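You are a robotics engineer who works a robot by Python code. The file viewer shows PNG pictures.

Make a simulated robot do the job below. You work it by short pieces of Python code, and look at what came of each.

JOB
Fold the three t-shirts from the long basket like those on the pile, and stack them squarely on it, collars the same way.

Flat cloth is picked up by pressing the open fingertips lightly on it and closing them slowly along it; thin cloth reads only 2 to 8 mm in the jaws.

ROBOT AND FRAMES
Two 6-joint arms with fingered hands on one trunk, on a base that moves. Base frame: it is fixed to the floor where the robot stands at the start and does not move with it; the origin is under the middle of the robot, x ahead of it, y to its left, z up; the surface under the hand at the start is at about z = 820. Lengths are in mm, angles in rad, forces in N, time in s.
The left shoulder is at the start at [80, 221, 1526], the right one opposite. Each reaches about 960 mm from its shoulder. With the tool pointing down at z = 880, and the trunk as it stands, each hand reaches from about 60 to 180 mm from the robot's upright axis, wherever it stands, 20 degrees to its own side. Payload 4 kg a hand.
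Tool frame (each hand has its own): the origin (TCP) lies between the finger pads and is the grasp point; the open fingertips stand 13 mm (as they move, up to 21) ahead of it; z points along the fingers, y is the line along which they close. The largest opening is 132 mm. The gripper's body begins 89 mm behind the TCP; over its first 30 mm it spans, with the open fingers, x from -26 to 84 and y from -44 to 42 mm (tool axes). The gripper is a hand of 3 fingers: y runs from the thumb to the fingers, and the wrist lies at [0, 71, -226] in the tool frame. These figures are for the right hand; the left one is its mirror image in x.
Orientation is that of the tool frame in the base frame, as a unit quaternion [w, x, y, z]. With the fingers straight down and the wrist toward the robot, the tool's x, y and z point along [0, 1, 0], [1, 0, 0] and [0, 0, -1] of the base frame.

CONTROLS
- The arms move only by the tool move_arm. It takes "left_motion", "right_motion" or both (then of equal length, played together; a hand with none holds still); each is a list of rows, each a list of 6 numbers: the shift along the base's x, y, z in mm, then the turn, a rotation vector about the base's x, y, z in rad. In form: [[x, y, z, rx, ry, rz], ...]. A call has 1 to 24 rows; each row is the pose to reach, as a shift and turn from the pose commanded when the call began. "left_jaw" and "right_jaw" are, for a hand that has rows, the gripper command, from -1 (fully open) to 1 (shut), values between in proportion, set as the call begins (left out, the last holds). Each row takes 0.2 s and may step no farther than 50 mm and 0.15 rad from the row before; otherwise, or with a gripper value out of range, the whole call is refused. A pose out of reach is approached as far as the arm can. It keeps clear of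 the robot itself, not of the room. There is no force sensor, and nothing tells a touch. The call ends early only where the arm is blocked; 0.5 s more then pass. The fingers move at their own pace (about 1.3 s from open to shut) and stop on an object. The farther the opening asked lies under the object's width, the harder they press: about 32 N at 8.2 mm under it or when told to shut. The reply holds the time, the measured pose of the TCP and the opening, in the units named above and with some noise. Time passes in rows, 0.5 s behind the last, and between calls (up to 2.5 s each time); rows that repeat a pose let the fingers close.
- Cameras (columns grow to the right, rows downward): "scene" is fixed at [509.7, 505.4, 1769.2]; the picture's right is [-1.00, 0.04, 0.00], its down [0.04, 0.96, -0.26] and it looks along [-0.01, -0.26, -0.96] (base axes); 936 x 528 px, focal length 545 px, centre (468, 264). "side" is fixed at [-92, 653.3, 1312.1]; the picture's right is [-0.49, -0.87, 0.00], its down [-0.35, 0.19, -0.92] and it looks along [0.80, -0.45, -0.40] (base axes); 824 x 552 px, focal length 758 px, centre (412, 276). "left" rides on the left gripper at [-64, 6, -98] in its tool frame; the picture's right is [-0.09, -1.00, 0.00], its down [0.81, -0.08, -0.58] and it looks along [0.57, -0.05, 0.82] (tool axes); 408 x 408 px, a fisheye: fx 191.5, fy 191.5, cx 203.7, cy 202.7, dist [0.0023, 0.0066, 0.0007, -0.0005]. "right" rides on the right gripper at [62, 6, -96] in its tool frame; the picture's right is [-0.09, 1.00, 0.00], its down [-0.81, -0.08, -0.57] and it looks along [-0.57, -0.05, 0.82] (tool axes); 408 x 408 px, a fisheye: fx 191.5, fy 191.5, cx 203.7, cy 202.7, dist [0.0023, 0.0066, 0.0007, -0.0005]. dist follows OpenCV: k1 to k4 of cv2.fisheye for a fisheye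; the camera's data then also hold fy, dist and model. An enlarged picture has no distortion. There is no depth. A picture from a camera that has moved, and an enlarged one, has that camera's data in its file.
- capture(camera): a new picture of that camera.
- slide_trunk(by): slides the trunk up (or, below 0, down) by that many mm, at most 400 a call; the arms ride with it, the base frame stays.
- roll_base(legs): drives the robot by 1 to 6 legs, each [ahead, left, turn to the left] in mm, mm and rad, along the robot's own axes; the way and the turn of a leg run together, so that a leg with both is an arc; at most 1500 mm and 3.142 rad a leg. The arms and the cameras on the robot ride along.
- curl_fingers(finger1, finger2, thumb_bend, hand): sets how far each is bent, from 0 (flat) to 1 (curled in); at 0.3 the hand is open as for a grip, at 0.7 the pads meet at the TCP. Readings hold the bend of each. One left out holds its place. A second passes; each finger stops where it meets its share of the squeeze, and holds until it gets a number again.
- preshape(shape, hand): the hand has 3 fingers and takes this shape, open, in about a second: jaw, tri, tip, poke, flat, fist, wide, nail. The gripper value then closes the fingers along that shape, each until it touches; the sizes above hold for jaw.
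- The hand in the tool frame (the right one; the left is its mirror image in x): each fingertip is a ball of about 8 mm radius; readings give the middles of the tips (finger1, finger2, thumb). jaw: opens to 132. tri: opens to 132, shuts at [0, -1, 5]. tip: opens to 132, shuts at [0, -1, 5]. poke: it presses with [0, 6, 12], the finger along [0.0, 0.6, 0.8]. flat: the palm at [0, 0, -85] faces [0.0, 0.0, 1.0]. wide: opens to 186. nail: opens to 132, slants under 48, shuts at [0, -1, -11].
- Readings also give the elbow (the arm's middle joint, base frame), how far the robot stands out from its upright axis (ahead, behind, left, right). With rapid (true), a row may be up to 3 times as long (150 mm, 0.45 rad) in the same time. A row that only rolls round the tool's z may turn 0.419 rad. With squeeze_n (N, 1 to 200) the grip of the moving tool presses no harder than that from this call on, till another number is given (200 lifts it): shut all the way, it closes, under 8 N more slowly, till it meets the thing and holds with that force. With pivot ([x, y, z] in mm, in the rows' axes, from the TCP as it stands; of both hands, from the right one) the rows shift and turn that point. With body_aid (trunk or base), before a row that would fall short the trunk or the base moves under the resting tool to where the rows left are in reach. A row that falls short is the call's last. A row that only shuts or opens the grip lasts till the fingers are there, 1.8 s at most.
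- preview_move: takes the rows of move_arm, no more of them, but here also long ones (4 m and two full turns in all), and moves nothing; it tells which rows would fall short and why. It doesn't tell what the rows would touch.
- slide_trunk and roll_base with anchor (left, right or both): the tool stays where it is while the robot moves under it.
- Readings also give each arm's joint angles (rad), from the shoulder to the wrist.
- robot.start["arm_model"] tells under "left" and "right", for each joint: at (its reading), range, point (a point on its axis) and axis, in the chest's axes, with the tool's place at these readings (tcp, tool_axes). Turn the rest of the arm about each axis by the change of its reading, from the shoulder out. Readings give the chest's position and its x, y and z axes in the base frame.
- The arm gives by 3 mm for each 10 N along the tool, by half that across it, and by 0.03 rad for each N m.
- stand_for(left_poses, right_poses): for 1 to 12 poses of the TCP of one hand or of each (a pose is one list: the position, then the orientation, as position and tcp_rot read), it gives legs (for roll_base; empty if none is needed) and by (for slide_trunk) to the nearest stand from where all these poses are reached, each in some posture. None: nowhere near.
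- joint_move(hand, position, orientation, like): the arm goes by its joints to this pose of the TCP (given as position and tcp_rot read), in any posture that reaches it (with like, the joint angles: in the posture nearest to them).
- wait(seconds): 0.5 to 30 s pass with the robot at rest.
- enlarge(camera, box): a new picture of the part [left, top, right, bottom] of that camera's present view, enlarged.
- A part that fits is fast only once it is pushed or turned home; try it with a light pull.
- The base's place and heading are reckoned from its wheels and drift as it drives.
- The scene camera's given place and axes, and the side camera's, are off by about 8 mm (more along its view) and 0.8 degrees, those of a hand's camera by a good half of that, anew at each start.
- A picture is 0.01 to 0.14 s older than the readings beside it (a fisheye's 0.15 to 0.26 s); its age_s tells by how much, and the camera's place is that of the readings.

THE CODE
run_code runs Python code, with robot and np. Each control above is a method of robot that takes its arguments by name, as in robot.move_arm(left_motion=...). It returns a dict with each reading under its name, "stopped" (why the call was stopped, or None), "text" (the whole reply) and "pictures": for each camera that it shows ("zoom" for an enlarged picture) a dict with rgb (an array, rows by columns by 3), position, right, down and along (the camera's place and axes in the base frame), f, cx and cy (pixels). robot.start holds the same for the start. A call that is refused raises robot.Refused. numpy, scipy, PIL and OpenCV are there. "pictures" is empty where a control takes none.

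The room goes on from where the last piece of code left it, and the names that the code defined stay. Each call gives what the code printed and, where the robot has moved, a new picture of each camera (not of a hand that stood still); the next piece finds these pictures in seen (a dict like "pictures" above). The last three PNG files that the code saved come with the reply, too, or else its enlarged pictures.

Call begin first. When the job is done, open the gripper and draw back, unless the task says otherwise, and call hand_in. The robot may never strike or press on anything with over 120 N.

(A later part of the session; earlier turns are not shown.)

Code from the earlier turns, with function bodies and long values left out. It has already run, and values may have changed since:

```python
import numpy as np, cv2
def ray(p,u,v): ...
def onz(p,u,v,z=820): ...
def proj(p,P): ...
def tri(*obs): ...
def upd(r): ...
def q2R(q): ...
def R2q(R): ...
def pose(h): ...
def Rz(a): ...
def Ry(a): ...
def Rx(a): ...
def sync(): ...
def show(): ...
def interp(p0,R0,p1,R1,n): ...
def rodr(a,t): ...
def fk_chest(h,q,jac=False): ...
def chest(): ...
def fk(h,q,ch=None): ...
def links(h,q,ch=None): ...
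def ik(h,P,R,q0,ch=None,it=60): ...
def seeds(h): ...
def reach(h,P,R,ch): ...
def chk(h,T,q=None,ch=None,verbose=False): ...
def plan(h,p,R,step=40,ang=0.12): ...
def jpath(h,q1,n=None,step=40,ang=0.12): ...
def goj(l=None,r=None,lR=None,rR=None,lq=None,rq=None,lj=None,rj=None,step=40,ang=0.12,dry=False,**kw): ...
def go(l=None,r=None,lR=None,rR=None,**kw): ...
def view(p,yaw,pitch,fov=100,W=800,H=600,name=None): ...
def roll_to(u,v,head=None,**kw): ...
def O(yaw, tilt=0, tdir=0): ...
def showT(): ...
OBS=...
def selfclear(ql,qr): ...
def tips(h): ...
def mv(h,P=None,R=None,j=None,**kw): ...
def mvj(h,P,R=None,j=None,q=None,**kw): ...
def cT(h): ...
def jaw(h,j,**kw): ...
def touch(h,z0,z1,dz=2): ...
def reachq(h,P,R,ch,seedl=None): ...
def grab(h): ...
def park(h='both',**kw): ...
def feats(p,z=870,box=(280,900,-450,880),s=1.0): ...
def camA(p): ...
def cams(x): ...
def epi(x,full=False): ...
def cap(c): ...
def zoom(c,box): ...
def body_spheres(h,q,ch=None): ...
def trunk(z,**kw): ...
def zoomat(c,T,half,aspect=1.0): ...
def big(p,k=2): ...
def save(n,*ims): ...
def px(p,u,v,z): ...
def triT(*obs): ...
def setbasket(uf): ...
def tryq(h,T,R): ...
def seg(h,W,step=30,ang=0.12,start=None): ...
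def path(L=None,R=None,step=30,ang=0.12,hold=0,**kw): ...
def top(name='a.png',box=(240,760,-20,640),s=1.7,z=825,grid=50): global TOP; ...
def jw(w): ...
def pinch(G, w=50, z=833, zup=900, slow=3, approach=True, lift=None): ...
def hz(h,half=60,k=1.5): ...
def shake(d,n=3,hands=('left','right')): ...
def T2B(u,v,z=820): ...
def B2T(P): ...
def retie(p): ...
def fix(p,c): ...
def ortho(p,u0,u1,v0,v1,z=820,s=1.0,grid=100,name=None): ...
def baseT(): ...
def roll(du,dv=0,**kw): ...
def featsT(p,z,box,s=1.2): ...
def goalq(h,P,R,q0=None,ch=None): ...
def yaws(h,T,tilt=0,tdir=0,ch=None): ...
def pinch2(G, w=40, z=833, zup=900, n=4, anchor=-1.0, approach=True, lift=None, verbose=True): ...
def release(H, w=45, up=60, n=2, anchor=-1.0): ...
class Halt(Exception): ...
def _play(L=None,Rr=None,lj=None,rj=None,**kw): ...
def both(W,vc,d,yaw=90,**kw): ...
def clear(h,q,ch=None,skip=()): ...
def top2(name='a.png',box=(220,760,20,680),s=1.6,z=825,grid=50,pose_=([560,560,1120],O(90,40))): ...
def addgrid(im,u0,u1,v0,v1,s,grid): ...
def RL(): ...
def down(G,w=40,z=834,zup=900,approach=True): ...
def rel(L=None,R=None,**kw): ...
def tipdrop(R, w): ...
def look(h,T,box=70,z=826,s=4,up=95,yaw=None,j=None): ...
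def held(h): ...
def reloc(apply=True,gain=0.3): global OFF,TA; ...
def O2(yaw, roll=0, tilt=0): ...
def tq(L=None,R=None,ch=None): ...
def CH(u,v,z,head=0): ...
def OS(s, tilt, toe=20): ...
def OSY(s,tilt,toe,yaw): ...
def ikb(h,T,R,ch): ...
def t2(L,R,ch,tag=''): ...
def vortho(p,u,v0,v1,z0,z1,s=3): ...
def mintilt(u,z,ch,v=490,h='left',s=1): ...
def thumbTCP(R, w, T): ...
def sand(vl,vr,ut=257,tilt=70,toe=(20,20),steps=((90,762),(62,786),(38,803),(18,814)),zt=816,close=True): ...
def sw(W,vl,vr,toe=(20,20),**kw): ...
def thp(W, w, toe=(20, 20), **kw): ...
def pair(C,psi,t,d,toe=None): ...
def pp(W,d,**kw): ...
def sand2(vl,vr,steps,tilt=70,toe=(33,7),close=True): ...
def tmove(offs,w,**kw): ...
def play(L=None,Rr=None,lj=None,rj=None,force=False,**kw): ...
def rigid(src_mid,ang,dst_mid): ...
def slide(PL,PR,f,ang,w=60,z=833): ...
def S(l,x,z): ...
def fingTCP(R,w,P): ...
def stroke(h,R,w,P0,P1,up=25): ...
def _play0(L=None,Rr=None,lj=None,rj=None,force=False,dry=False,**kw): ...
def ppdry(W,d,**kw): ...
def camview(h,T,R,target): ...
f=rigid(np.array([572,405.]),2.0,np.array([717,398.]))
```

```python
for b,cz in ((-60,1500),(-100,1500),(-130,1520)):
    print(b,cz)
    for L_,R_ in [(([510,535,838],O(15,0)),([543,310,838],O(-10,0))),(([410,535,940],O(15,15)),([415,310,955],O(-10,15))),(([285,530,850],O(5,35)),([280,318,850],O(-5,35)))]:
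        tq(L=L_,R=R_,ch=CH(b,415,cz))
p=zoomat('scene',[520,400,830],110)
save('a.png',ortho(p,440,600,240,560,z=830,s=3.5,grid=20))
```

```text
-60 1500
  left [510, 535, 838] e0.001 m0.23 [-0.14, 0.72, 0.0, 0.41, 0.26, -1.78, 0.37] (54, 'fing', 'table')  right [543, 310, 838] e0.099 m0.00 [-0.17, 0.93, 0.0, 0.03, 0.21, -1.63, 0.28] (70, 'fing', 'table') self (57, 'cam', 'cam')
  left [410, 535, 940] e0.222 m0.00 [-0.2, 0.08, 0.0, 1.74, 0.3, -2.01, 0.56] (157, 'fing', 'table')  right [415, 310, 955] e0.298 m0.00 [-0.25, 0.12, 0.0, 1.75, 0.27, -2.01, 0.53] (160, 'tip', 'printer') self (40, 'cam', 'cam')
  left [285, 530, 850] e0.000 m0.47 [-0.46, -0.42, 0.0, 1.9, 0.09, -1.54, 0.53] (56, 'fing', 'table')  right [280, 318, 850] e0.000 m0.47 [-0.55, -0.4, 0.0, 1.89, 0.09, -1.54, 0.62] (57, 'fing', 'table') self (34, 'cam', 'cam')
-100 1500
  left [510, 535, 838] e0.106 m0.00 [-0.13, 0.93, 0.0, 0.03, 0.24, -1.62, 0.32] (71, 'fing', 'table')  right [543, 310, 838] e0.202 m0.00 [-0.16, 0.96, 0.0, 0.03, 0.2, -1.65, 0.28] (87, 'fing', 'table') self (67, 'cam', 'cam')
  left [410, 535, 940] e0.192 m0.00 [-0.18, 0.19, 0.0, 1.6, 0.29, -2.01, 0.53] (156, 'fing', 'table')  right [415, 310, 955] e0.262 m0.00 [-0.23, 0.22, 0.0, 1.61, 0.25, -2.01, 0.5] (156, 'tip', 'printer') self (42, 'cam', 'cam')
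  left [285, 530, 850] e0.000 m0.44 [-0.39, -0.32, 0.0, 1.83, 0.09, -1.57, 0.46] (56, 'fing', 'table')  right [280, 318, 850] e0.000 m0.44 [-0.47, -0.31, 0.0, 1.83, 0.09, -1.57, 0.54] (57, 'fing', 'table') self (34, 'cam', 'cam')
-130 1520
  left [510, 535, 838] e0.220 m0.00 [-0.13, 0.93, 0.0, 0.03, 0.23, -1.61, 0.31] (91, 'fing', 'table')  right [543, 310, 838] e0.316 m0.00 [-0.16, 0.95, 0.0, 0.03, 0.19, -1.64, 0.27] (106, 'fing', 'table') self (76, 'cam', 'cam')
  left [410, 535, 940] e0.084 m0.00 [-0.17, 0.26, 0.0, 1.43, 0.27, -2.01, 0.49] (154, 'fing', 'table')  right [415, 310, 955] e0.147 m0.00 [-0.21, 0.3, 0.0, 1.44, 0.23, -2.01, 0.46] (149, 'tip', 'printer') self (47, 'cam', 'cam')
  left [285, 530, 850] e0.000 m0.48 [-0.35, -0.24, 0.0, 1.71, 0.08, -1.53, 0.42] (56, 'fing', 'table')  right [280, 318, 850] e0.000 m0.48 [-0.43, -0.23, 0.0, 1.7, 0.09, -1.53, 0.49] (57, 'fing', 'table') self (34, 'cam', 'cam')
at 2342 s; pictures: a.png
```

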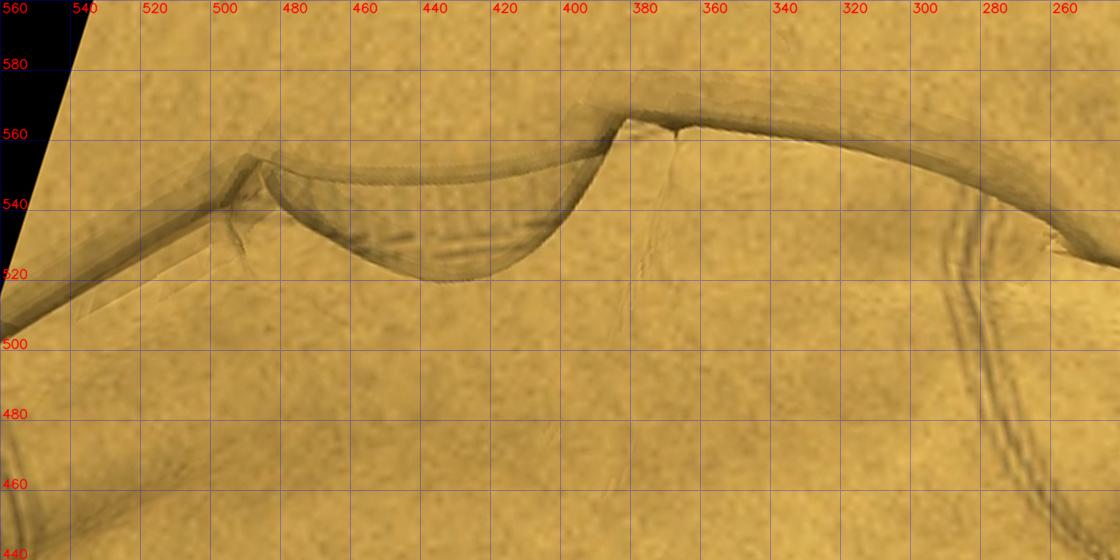

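```python
for b,cz in ((-20,1500),(-50,1480)):
    print(b,cz)
    for L_,R_ in [(([508,528,838],O(32,0)),([545,305,838],O(-25,0))),(([495,528,875],O(32,14)),([530,305,880],O(-25,14))),(([410,530,930],O(32,32)),([415,308,945],O(-25,32))),(([285,530,850],O(25,35)),([280,318,850],O(-20,35)))]:
        tq(L=L_,R=R_,ch=CH(b,415,cz))
```

```text
-20 1500
  left [508, 528, 838] e0.000 m0.12 [-0.13, 0.43, 0.0, 0.91, 0.45, -1.89, 0.71] (54, 'fing', 'table')  right [545, 305, 838] e0.001 m0.21 [-0.15, 0.64, 0.0, 0.56, 0.37, -1.8, 0.56] (54, 'fing', 'table') self (69, 'cam', 'cam')
  left [495, 528, 875] e0.000 m0.13 [-0.16, 0.18, 0.0, 1.41, 0.42, -1.88, 0.74] (89, 'fing', 'table')  right [530, 305, 880] e0.000 m0.10 [-0.17, 0.3, 0.0, 1.26, 0.36, -1.9, 0.63] (94, 'fing', 'table') self (69, 'cam', 'cam')
  left [410, 530, 930] e0.000 m0.28 [-0.23, -0.23, 0.0, 1.99, 0.36, -1.72, 0.75] (137, 'fing', 'table')  right [415, 308, 945] e0.000 m0.19 [-0.28, -0.19, 0.0, 2.0, 0.3, -1.81, 0.71] (131, 'tip', 'printer') self (65, 'cam', 'cam')
  left [285, 530, 850] e0.000 m0.60 [-0.46, -0.55, 0.0, 1.97, 0.27, -1.34, 0.75] (56, 'fing', 'table')  right [280, 318, 850] e0.001 m0.61 [-0.59, -0.52, 0.0, 1.96, 0.22, -1.36, 0.84] (58, 'fing', 'table') self (47, 'cam', 'cam')
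-50 1480
  left [508, 528, 838] e0.000 m0.12 [-0.13, 0.53, 0.0, 0.82, 0.44, -1.89, 0.71] (54, 'fing', 'table')  right [545, 305, 838] e0.004 m0.18 [-0.14, 0.85, 0.0, 0.21, 0.36, -1.67, 0.5] (55, 'fing', 'table') self (69, 'cam', 'cam')
  left [495, 528, 875] e0.000 m0.09 [-0.15, 0.26, 0.0, 1.36, 0.42, -1.91, 0.74] (89, 'fing', 'table')  right [530, 305, 880] e0.000 m0.08 [-0.16, 0.38, 0.0, 1.2, 0.36, -1.92, 0.63] (94, 'fing', 'table') self (69, 'cam', 'cam')
  left [410, 530, 930] e0.000 m0.21 [-0.21, -0.15, 0.0, 1.97, 0.36, -1.79, 0.75] (137, 'fing', 'table')  right [415, 308, 945] e0.000 m0.13 [-0.26, -0.11, 0.0, 1.98, 0.3, -1.88, 0.71] (131, 'tip', 'printer') self (65, 'cam', 'cam')
  left [285, 530, 850] e0.000 m0.57 [-0.39, -0.49, 0.0, 1.99, 0.27, -1.44, 0.71] (56, 'fing', 'table')  right [280, 318, 850] e0.000 m0.54 [-0.51, -0.47, 0.0, 1.98, 0.22, -1.46, 0.77] (57, 'fing', 'table') self (47, 'cam', 'cam')
at 2342 s; pictures: none, as the robot has not moved
```

```python
mvj('right',[480,230,1020],O(-70,25),j=jw(32))
roll(-77,14); showT()
goj(l=T2B(495,528,910),lR=O(32,18),r=T2B(530,309,910),rR=O(-22,20),lj=jw(32),rj=jw(32))
path(L=[([507,528,862],O(32,2))],R=[([542,309,862],O(-22,2))])
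pinch2({'left':(507,528,O(32,0)),'right':(542,309,O(-22,0))},w=32,z=837,anchor=1.0,approach=False)
path(L=[(cT('left')+[-6,0,24],O(32,10))],R=[(cT('right')+[-6,0,24],O(-22,10))],step=10)
print(held('left'),held('right'))
save('a.png',zoom('left',[100,80,320,300])['rgb'],zoom('right',[100,80,320,300])['rgb'])
```

```text
left T [487.9, 576.6, 1120.5] w 60.5 j [0.03, -0.16, 0.0, 2.37, 0.68, -1.52, 1.54]
right T [407.1, 248.7, 1017.6] w 31.5 j [0.04, -0.25, 0.0, 2.24, 0.68, -1.81, 1.26]
baseT [-20.4 418.1] 0.214 chestz 1499.3 t 2346.7
left down [506.7 527.3 838.6] tipz [826.3 825.9 825.9]
right down [543.4 308.6 837.2] tipz [824.9 824.1 825.7]
left w 6.3 [[-12.7, 5.7, 3.3], [11.6, 5.7, 2.7], [-1.0, -4.7, 0.1]] at [521. 536. 837.]
right w 5.3 [[12.0, 5.8, 3.3], [-11.7, 6.4, 2.8], [-0.3, -6.2, 0.8]] at [557. 303. 837.]
10.4 12.6
at 2361 s; pictures: scene, right, left, side, a.png
```

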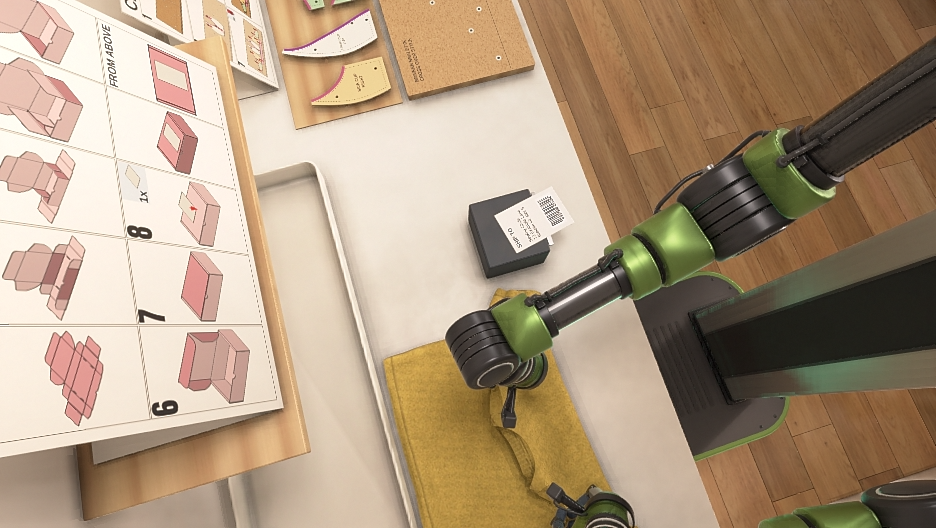

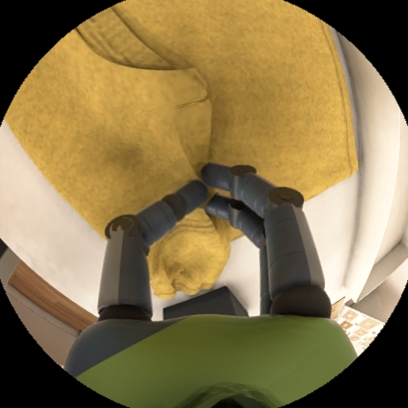

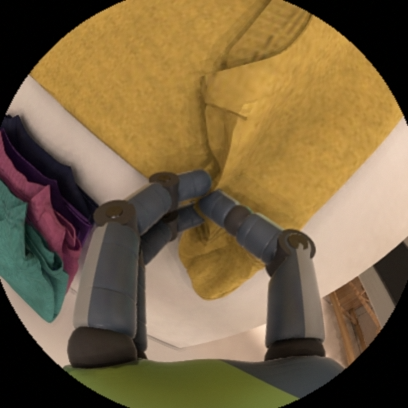

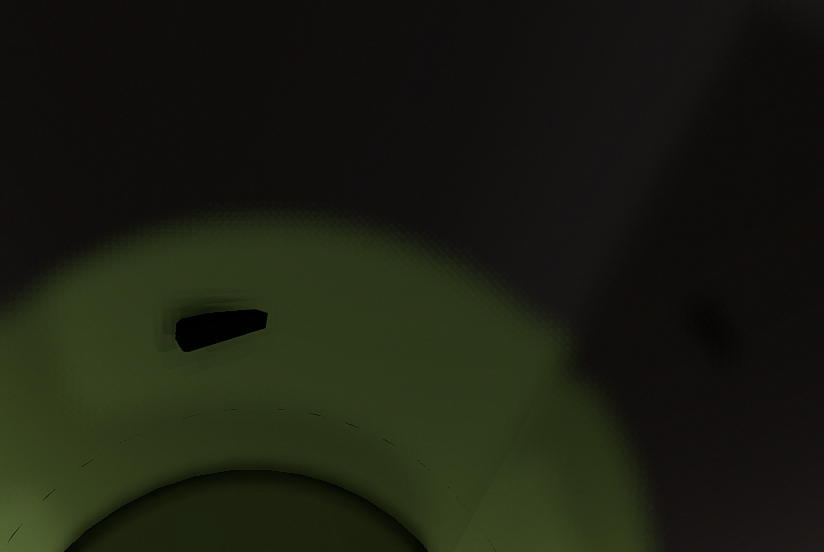

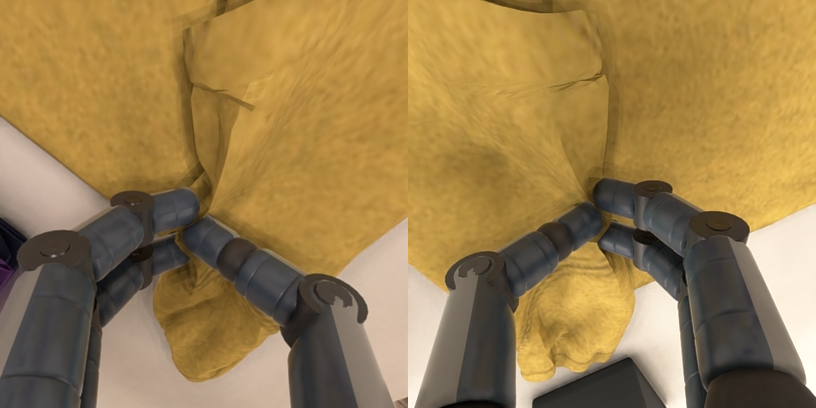

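```python
L=[([490,532,895],O(32,22)),([440,525,925],O(28,32)),([380,518,930],O(20,38)),([315,510,905],O(10,42)),([278,506,872],O(5,44)),([262,504,850],O(3,45))]
R=[([520,300,905],O(-22,24)),([460,292,942],O(-20,34)),([390,285,945],O(-15,40)),([320,278,912],O(-8,42)),([282,273,875],O(-4,44)),([266,271,850],O(-3,45))]
path(L,R,step=18)
showT();print(held('left'),held('right'))
top('a.png',box=(200,740,100,680))
```

```text
left T [261.8, 504.2, 850.9] w 6.0 j [-0.95, -0.58, 0.0, 1.95, -0.05, -1.3, 1.0]
right T [264.7, 271.7, 850.7] w 5.7 j [-0.67, -0.66, 0.0, 1.98, -0.03, -1.23, 0.7]
baseT [-20.5 418.1] 0.214 chestz 1500.6 t 2366.7
10.4 12.0
at 2367 s; pictures: scene, right, left, side, a.png
```

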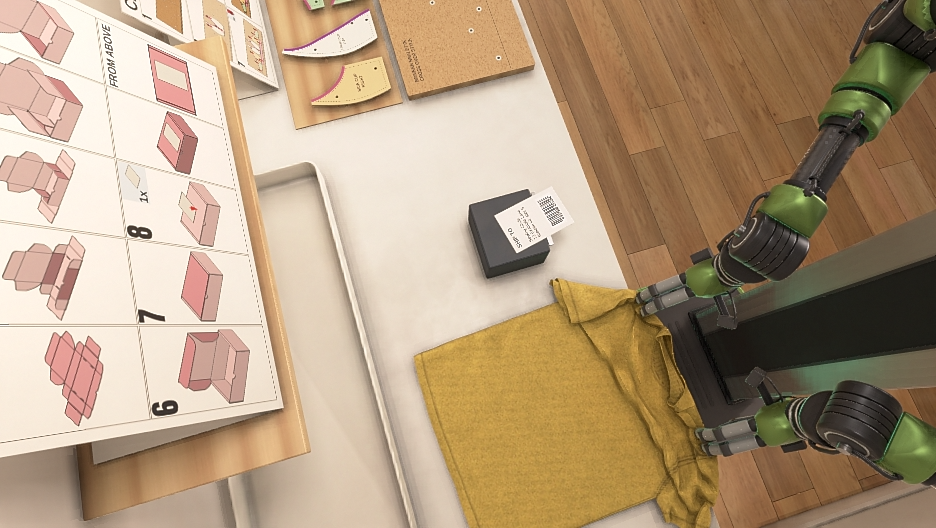

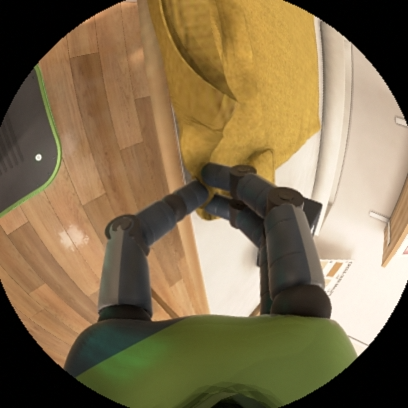

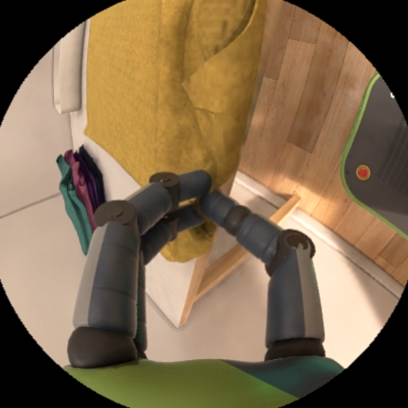

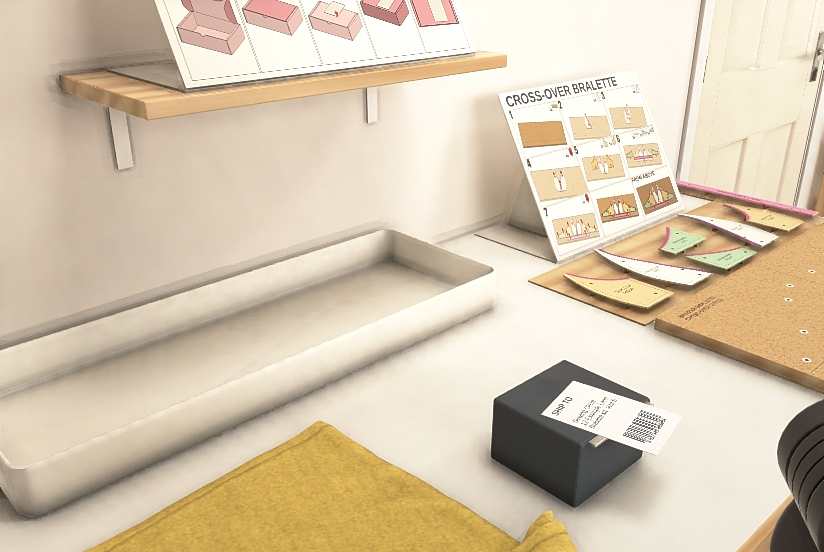

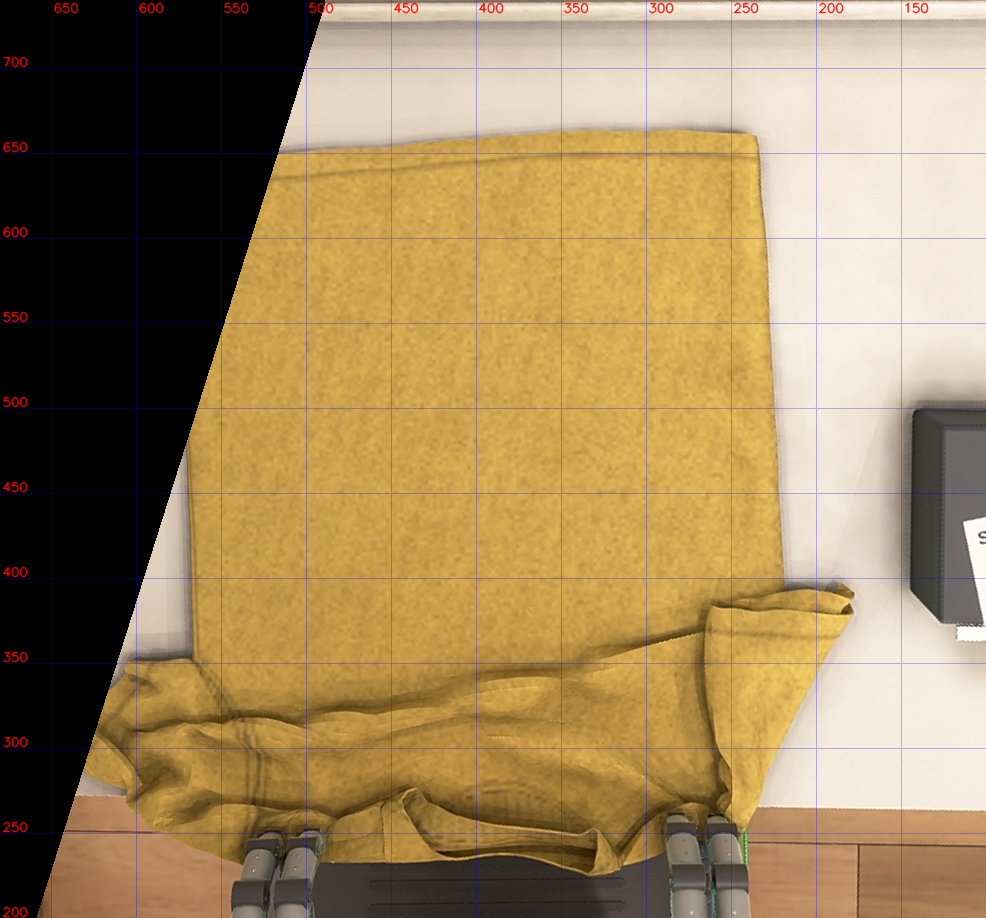

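```python
rel([0,0,0],[0,0,0],lj=jw(30),rj=jw(30),hold=3)
rel([[-20,0,12],[-30,0,60]],[[-20,0,12],[-30,0,60]],step=15)
goj(l=T2B(330,560,1020),lR=O(70,30),r=T2B(320,250,1020),rR=O(-70,30))
park('right')
top2('a.png',box=(200,740,100,700))
```

```text
Traceback (most recent call last):
  File "code23", line 5, in park
    return goj(lq=PARK['left'] if h in('left','both') else None,rq=PARK['right'] if h in('right','both') else None,step=48,ang=0.14,**kw)
  File "code7", line 15, in goj
    return play(T.get('left'),T.get('right'),lj,rj,**kw)
  File "code137", line 13, in play
    return _play0(L,Rr,lj,rj,force=force,**kw)
  File "code217", line 24, in _play0
    return _play(L,Rr,lj,rj,**kw)
Halt: preview (chunk 0): right hand would fall short: row 4, 5, 6, 7, 8, 9 (row 4: the arm would meet the robot's body; short by 39.0 mm and 0.105 rad; another posture of the arm reaches the last pose; with body_aid the robot looks for a place from which the rows are in reach)
right fingertips at the last pose, as now bent (base frame): [[400.0, -22.0,
at 2374 s; pictures: scene, right, left, side
```

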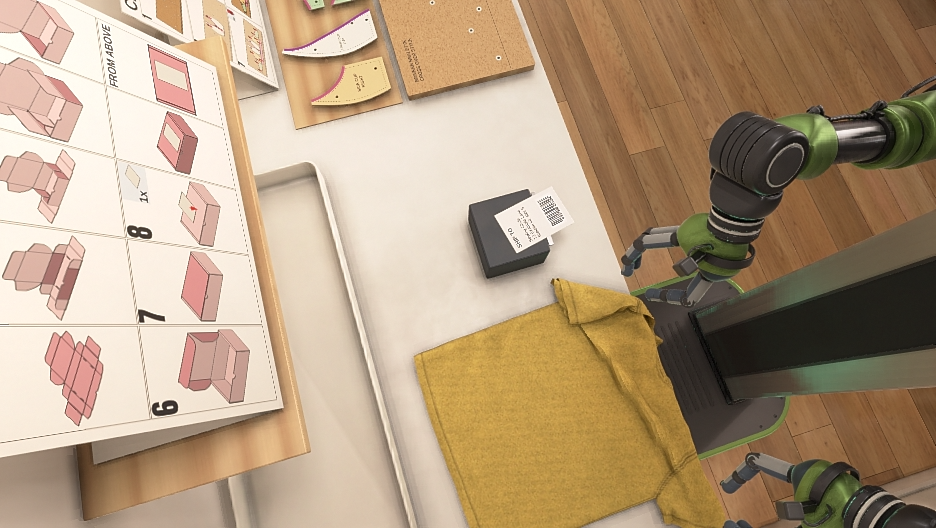

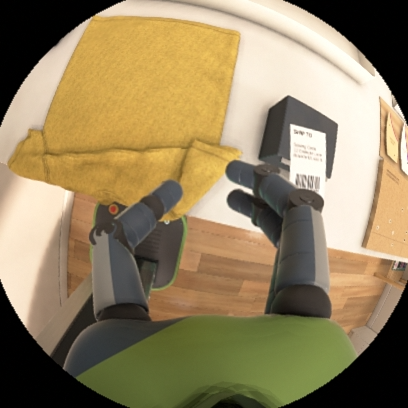

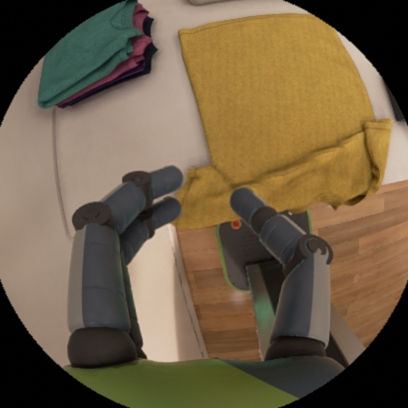

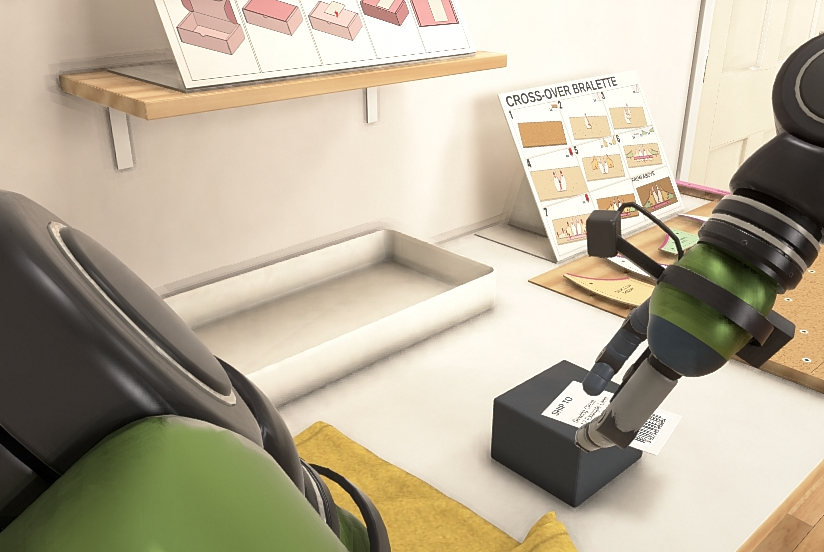

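```python
showT()
a=top(None,box=(200,700,120,680),s=1.8)
save('a.png',a)
save('b.png',cv2.resize(zoomat('left',[300,470,825],110)['rgb'],None,fx=2,fy=2),cv2.resize(zoomat('right',[300,330,825],100)['rgb'],None,fx=2,fy=2))
```

```text
left T [329.1, 561.9, 1021.4] w 30.1 j [-0.03, -0.55, 0.0, 2.43, 0.64, -1.6, 1.19]
right T [320.0, 250.4, 1020.4] w 30.5 j [0.04, -0.56, 0.0, 2.44, 0.66, -1.65, 1.12]
baseT [-20.5 418.1] 0.212 chestz 1500.6 t 2373.7
at 2374 s; pictures: a.png, b.png
```

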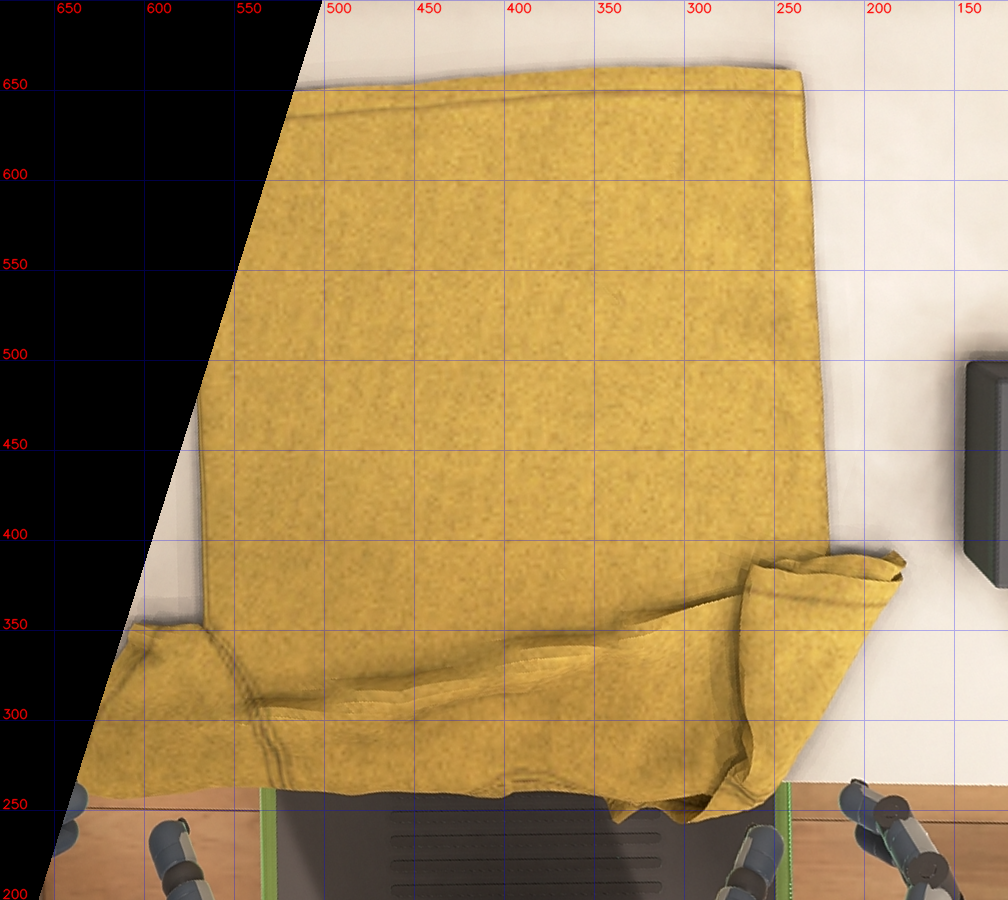

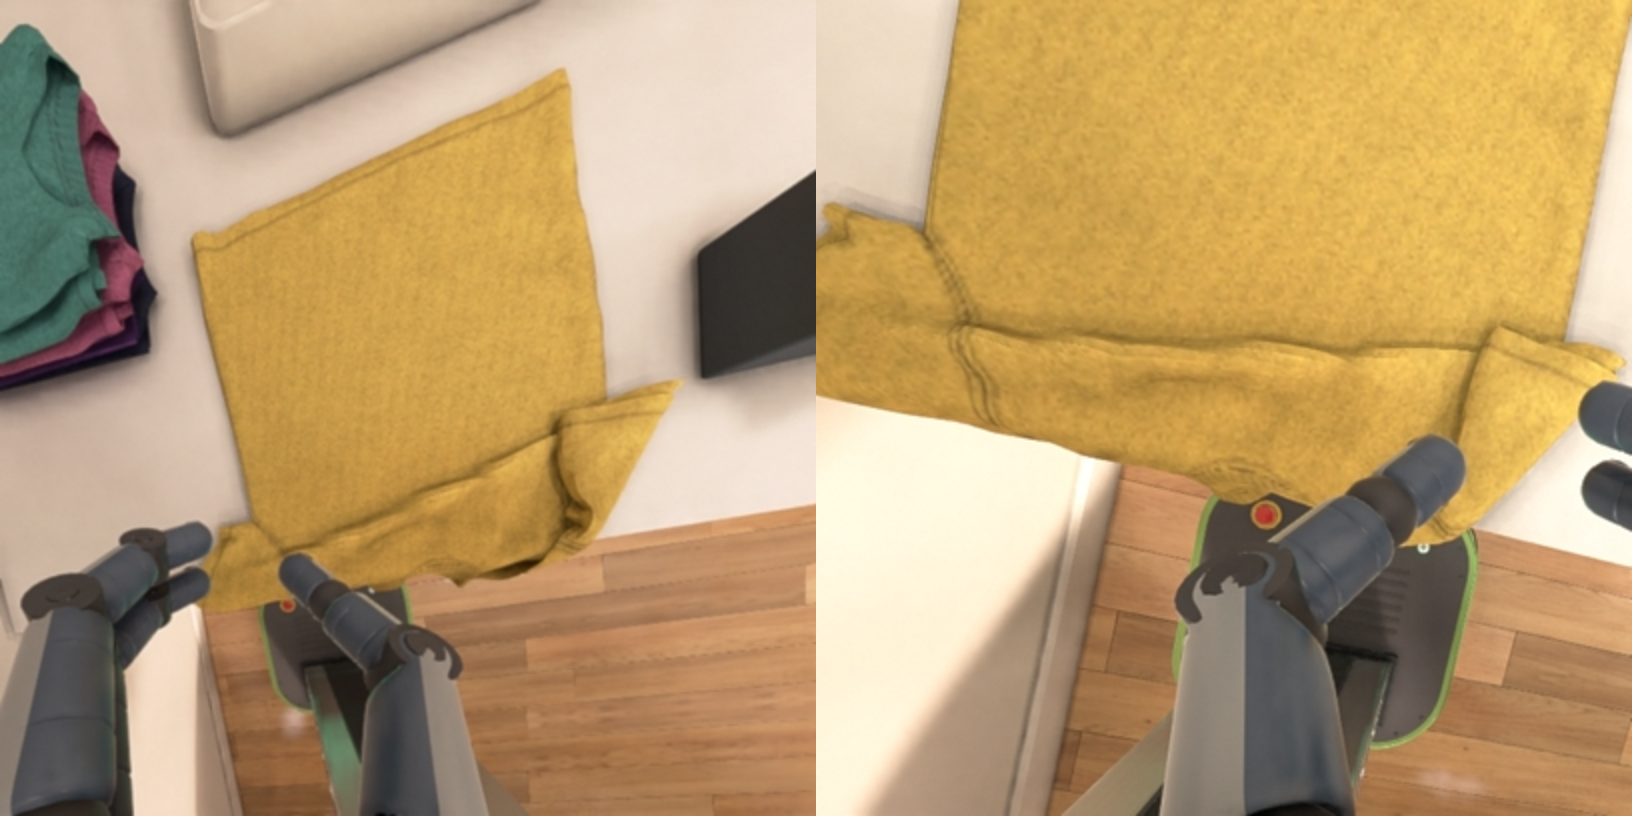

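```python
mvj('left',[380,600,1020],O(80,25))
pinch2({'right':(368,252,O(-90,0))},w=32,z=838,anchor=-1.0,zup=905)
path(R=[(cT('right')+[-5,-8,25],O(-90,5))],step=10)
print(held('right'))
save('a.png',zoom('right',[100,80,320,300])['rgb'],zoomat('left',[350,260,830],50)['rgb'])
```

```text
right down [365.6 252.7 838.7] tipz [826.  826.  826.4]
right w 5.4 [[11.8, 6.3, 3.1], [-11.8, 7.4, 2.7], [0.0, -3.8, 0.5]] at [368. 268. 838.]
11.2
at 2386 s; pictures: scene, right, left, side, a.png
```

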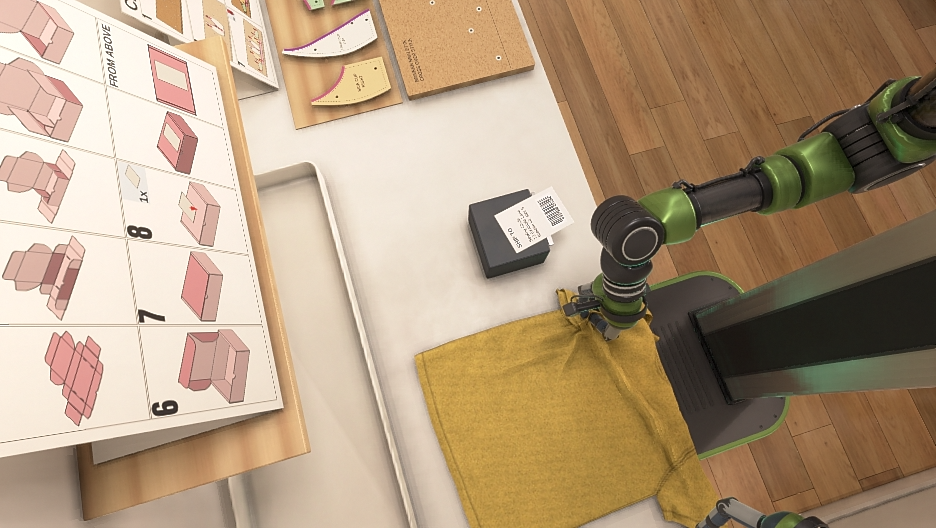

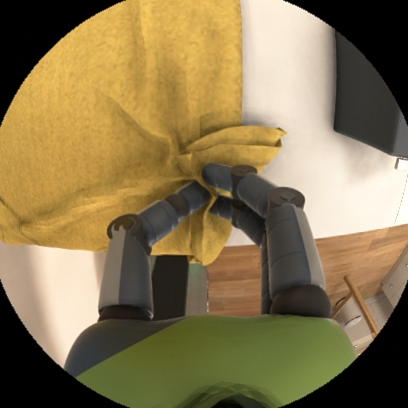

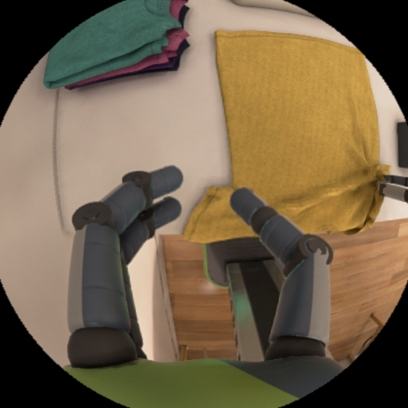

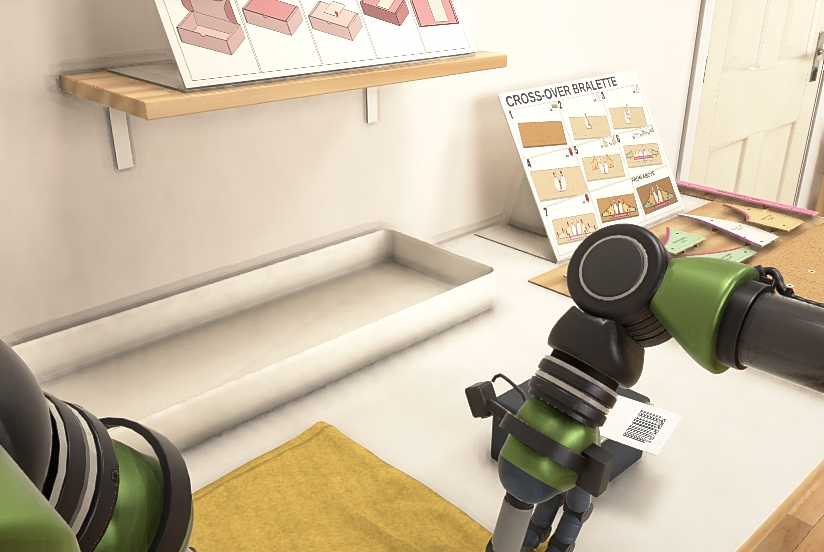

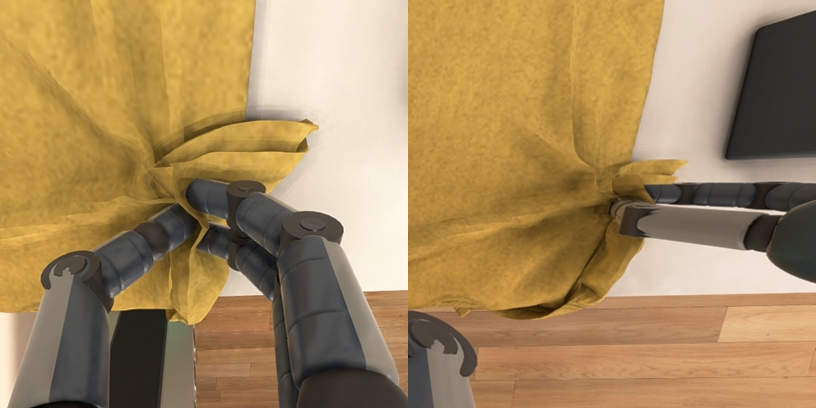

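```python
path(R=[([352,250,848],O(-90,0))],step=10)
release(['right'],w=30,up=60,anchor=0.0)
mvj('right',[420,200,1020],O(-70,25))
park('right')
top('a.png',box=(200,500,120,620),s=2.2)
```

```text
at 2394 s; pictures: scene, right, side, a.png
```

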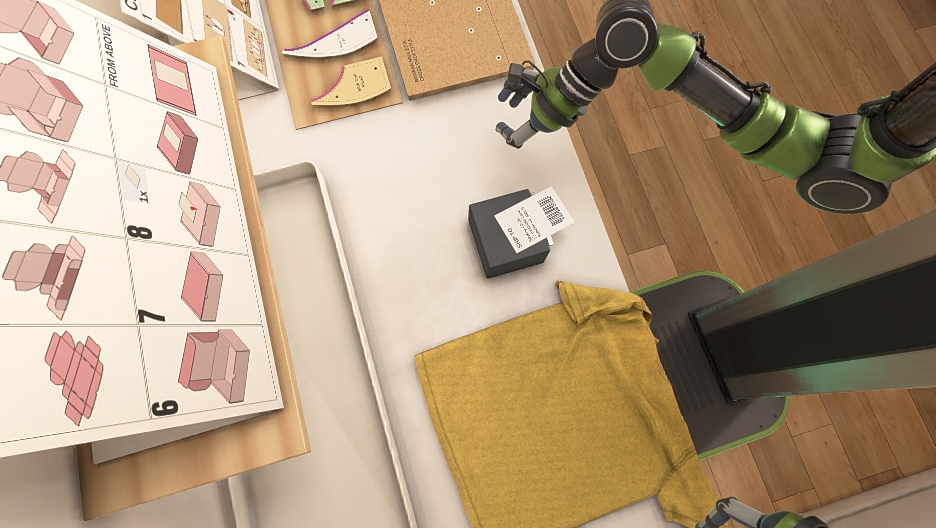

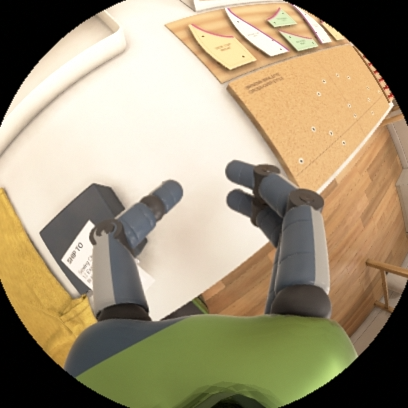

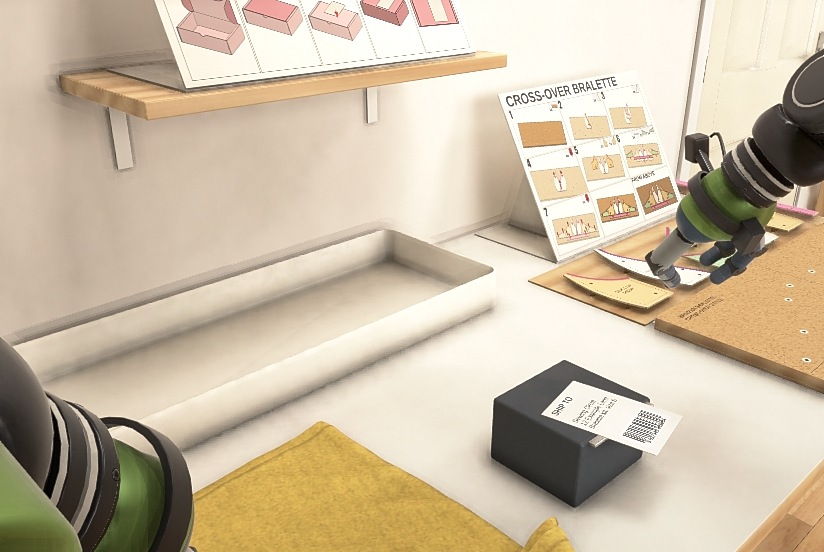

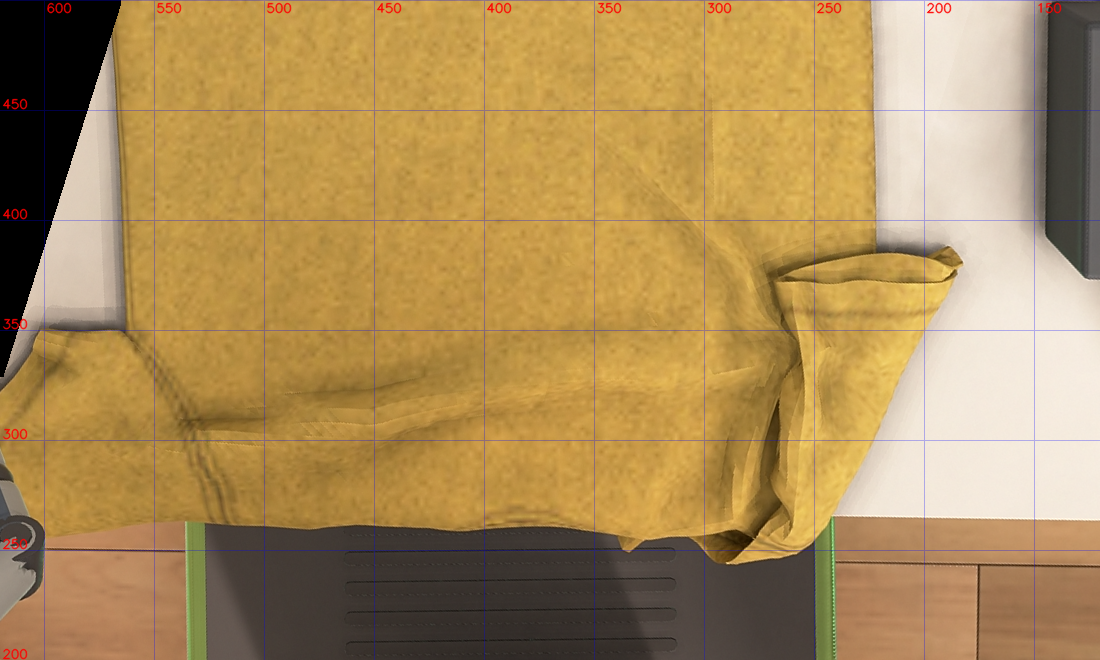

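```python
mvj('right',[420,220,1020],O(-70,25),j=jw(26))
pinch2({'right':(362,240,O(-90,0))},w=26,z=842.5,anchor=0.0,zup=905)
path(R=[(cT('right')+[-5,-5,25],O(-90,5))],step=10)
print(held('right'))
save('a.png',zoom('right',[100,80,320,300])['rgb'],zoomat('left',[350,260,830],50)['rgb'])
```

```text
right down [363.1 239.1 841. ] tipz [827.9 828.3 828.4]
right w 6.4 [[12.3, 5.6, 3.3], [-11.1, 5.8, 2.8], [0.2, -7.0, 2.0]] at [362. 240. 842.]
11.9
at 2405 s; pictures: scene, right, side, a.png
```

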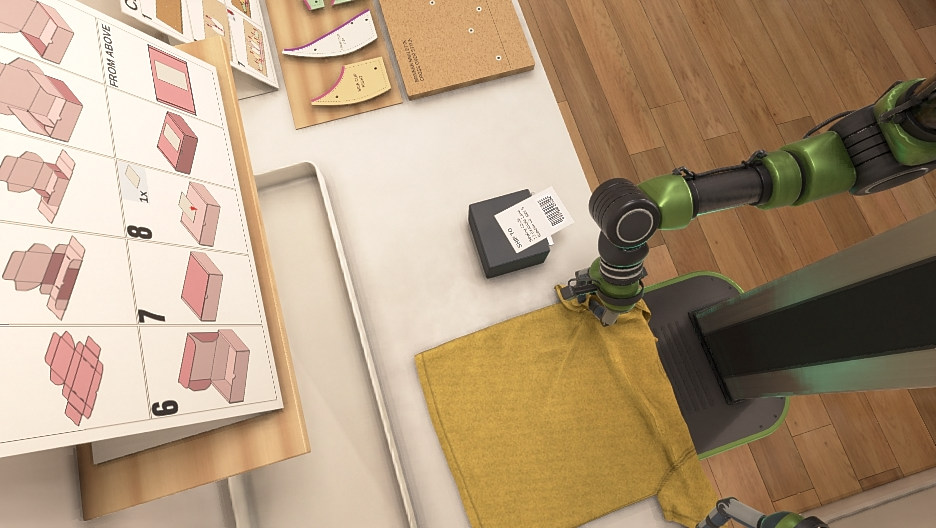

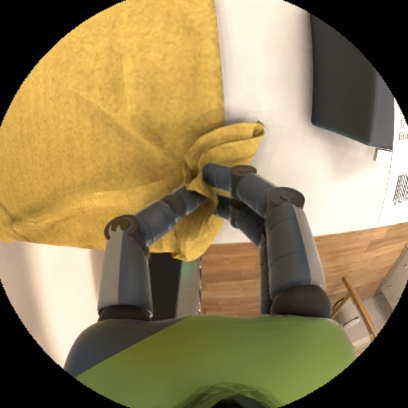

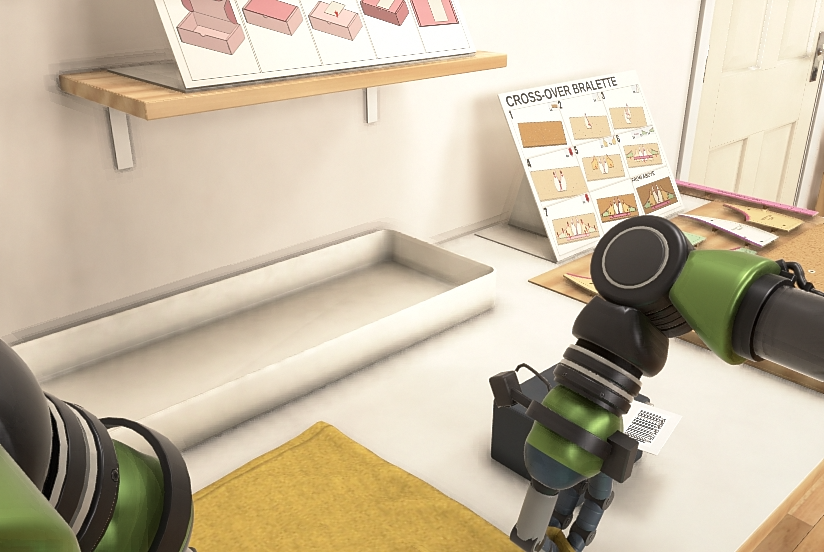

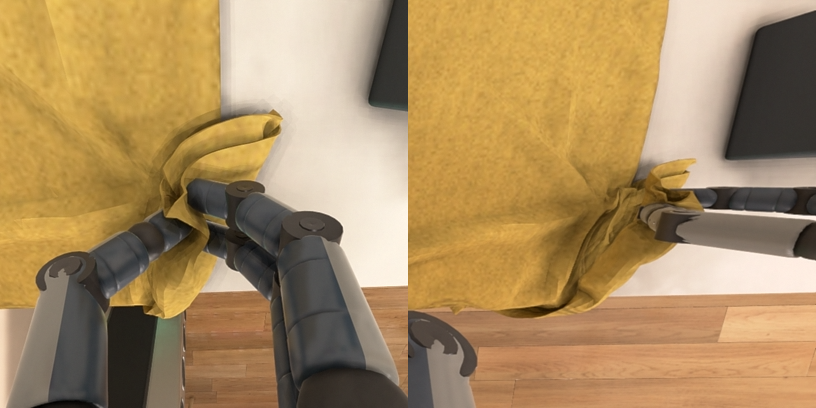

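```python
path(R=[([320,215,890],O(-90,10)),([275,190,880],O(-90,14)),([262,160,858],O(-90,14))],step=15)
print(held('right'))
save('a.png',big(cap('right'),2),cv2.resize(zoomat('left',[300,240,830],60)['rgb'],None,fx=2,fy=2))
```

```text
clearance (8, 'knuckle', 'printer', 'right', 4) self (184, 'elbow', 'elbow', 10) margin 0.32
Traceback (most recent call last):
  File "code323", line 1, in <module>
    path(R=[([320,215,890],O(-90,10)),([275,190,880],O(-90,14)),([262,160,858],O(-90,14))],step=15)
    ~~~~^^^^^^^^^^^^^^^^^^^^^^^^^^^^^^^^^^^^^^^^^^^^^^^^^^^^^^^^^^^^^^^^^^^^^^^^^^^^^^^^^^^^^^^^^^^
  File "code34", line 15, in path
    return play(T.get('left'),T.get('right'),**kw)
  File "code137", line 13, in play
    return _play0(L,Rr,lj,rj,force=force,**kw)
  File "code217", line 23, in _play0
    if (w[0]<0 or sw_[0]<-15 or (w[2]=='printer' and w[0]<12)) and not force: raise Exception('collision')
                                                                              ^^^^^^^^^^^^^^^^^^^^^^^^^^^^
Exception: collision
at 2405 s; pictures: none, as the robot has not moved
```

```python
print(OBS['printer'],OBS['label'])
path(R=[([315,228,888],O(-90,10)),([270,212,882],O(-90,14)),([250,190,870],O(-90,14)),([248,160,856],O(-90,14))],step=15)
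print(held('right'))
save('a.png',big(cap('right'),2),cv2.resize(zoomat('left',[300,240,830],60)['rgb'],None,fx=2,fy=2))
```

```text
((305, -15, 820), (505, 160, 905)) ([335, 25, 876], [460, 105, 890])
Traceback (most recent call last):
  File "code324", line 2, in <module>
    path(R=[([315,228,888],O(-90,10)),([270,212,882],O(-90,14)),([250,190,870],O(-90,14)),([248,160,856],O(-90,14))],step=15)
    ~~~~^^^^^^^^^^^^^^^^^^^^^^^^^^^^^^^^^^^^^^^^^^^^^^^^^^^^^^^^^^^^^^^^^^^^^^^^^^^^^^^^^^^^^^^^^^^^^^^^^^^^^^^^^^^^^^^^^^^^^
  File "code34", line 15, in path
    return play(T.get('left'),T.get('right'),**kw)
  File "code137", line 13, in play
    return _play0(L,Rr,lj,rj,force=force,**kw)
  File "code217", line 24, in _play0
    return _play(L,Rr,lj,rj,**kw)
Halt: preview (chunk 0): right hand would fall short: row 7, 8, 9, 10, 11, 12, 13, 14 (row 7: the arm would meet the robot's body; short by 9.0 mm and 0.017 rad; the last pose is in reach with the trunk moved by -650.0 mm; with body_aid the robot looks for a place from which the rows are in reach)
right fingertips at the last pose, as now bent (base fra
at 2405 s; pictures: scene, side
```

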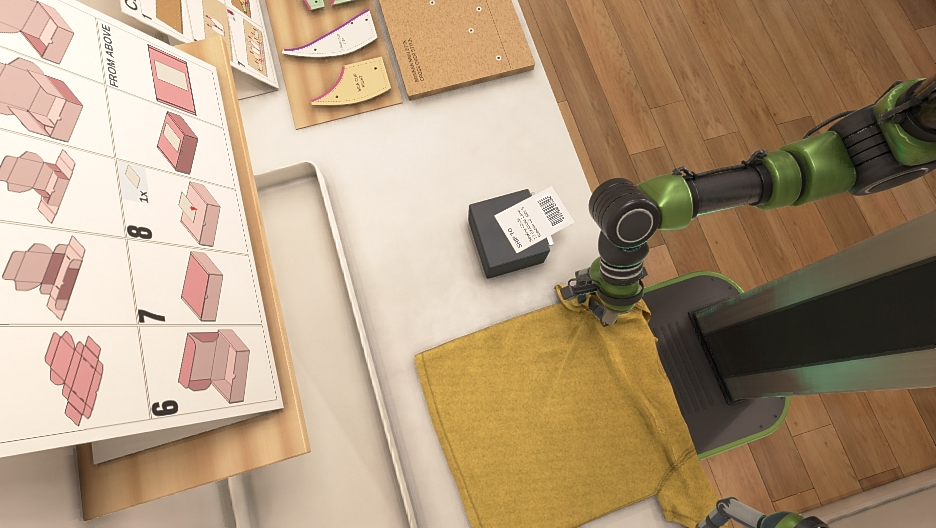

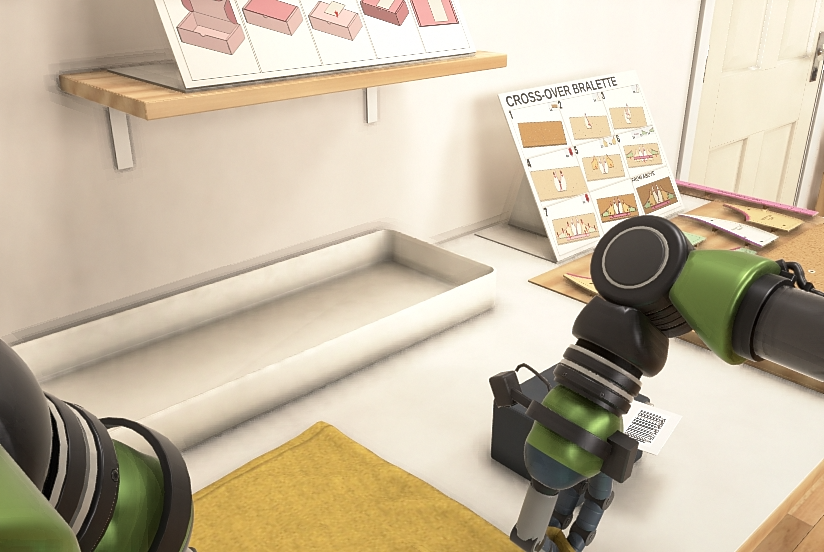

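```python
roll(-90,anchor='both')
path(R=[([315,228,888],O(-90,10)),([270,212,882],O(-90,14)),([252,190,870],O(-90,14)),([250,162,856],O(-90,14))],step=15)
print(held('right'))
save('a.png',big(cap('right'),2),cv2.resize(zoomat('left',[300,240,830],60)['rgb'],None,fx=2,fy=2))
```

```text
clearance (14, 'knuckle', 'printer', 'right', 0) self (252, 'elbow', 'elbow', 13) margin 0.38
11.9
at 2411 s; pictures: scene, right, side, a.png
```

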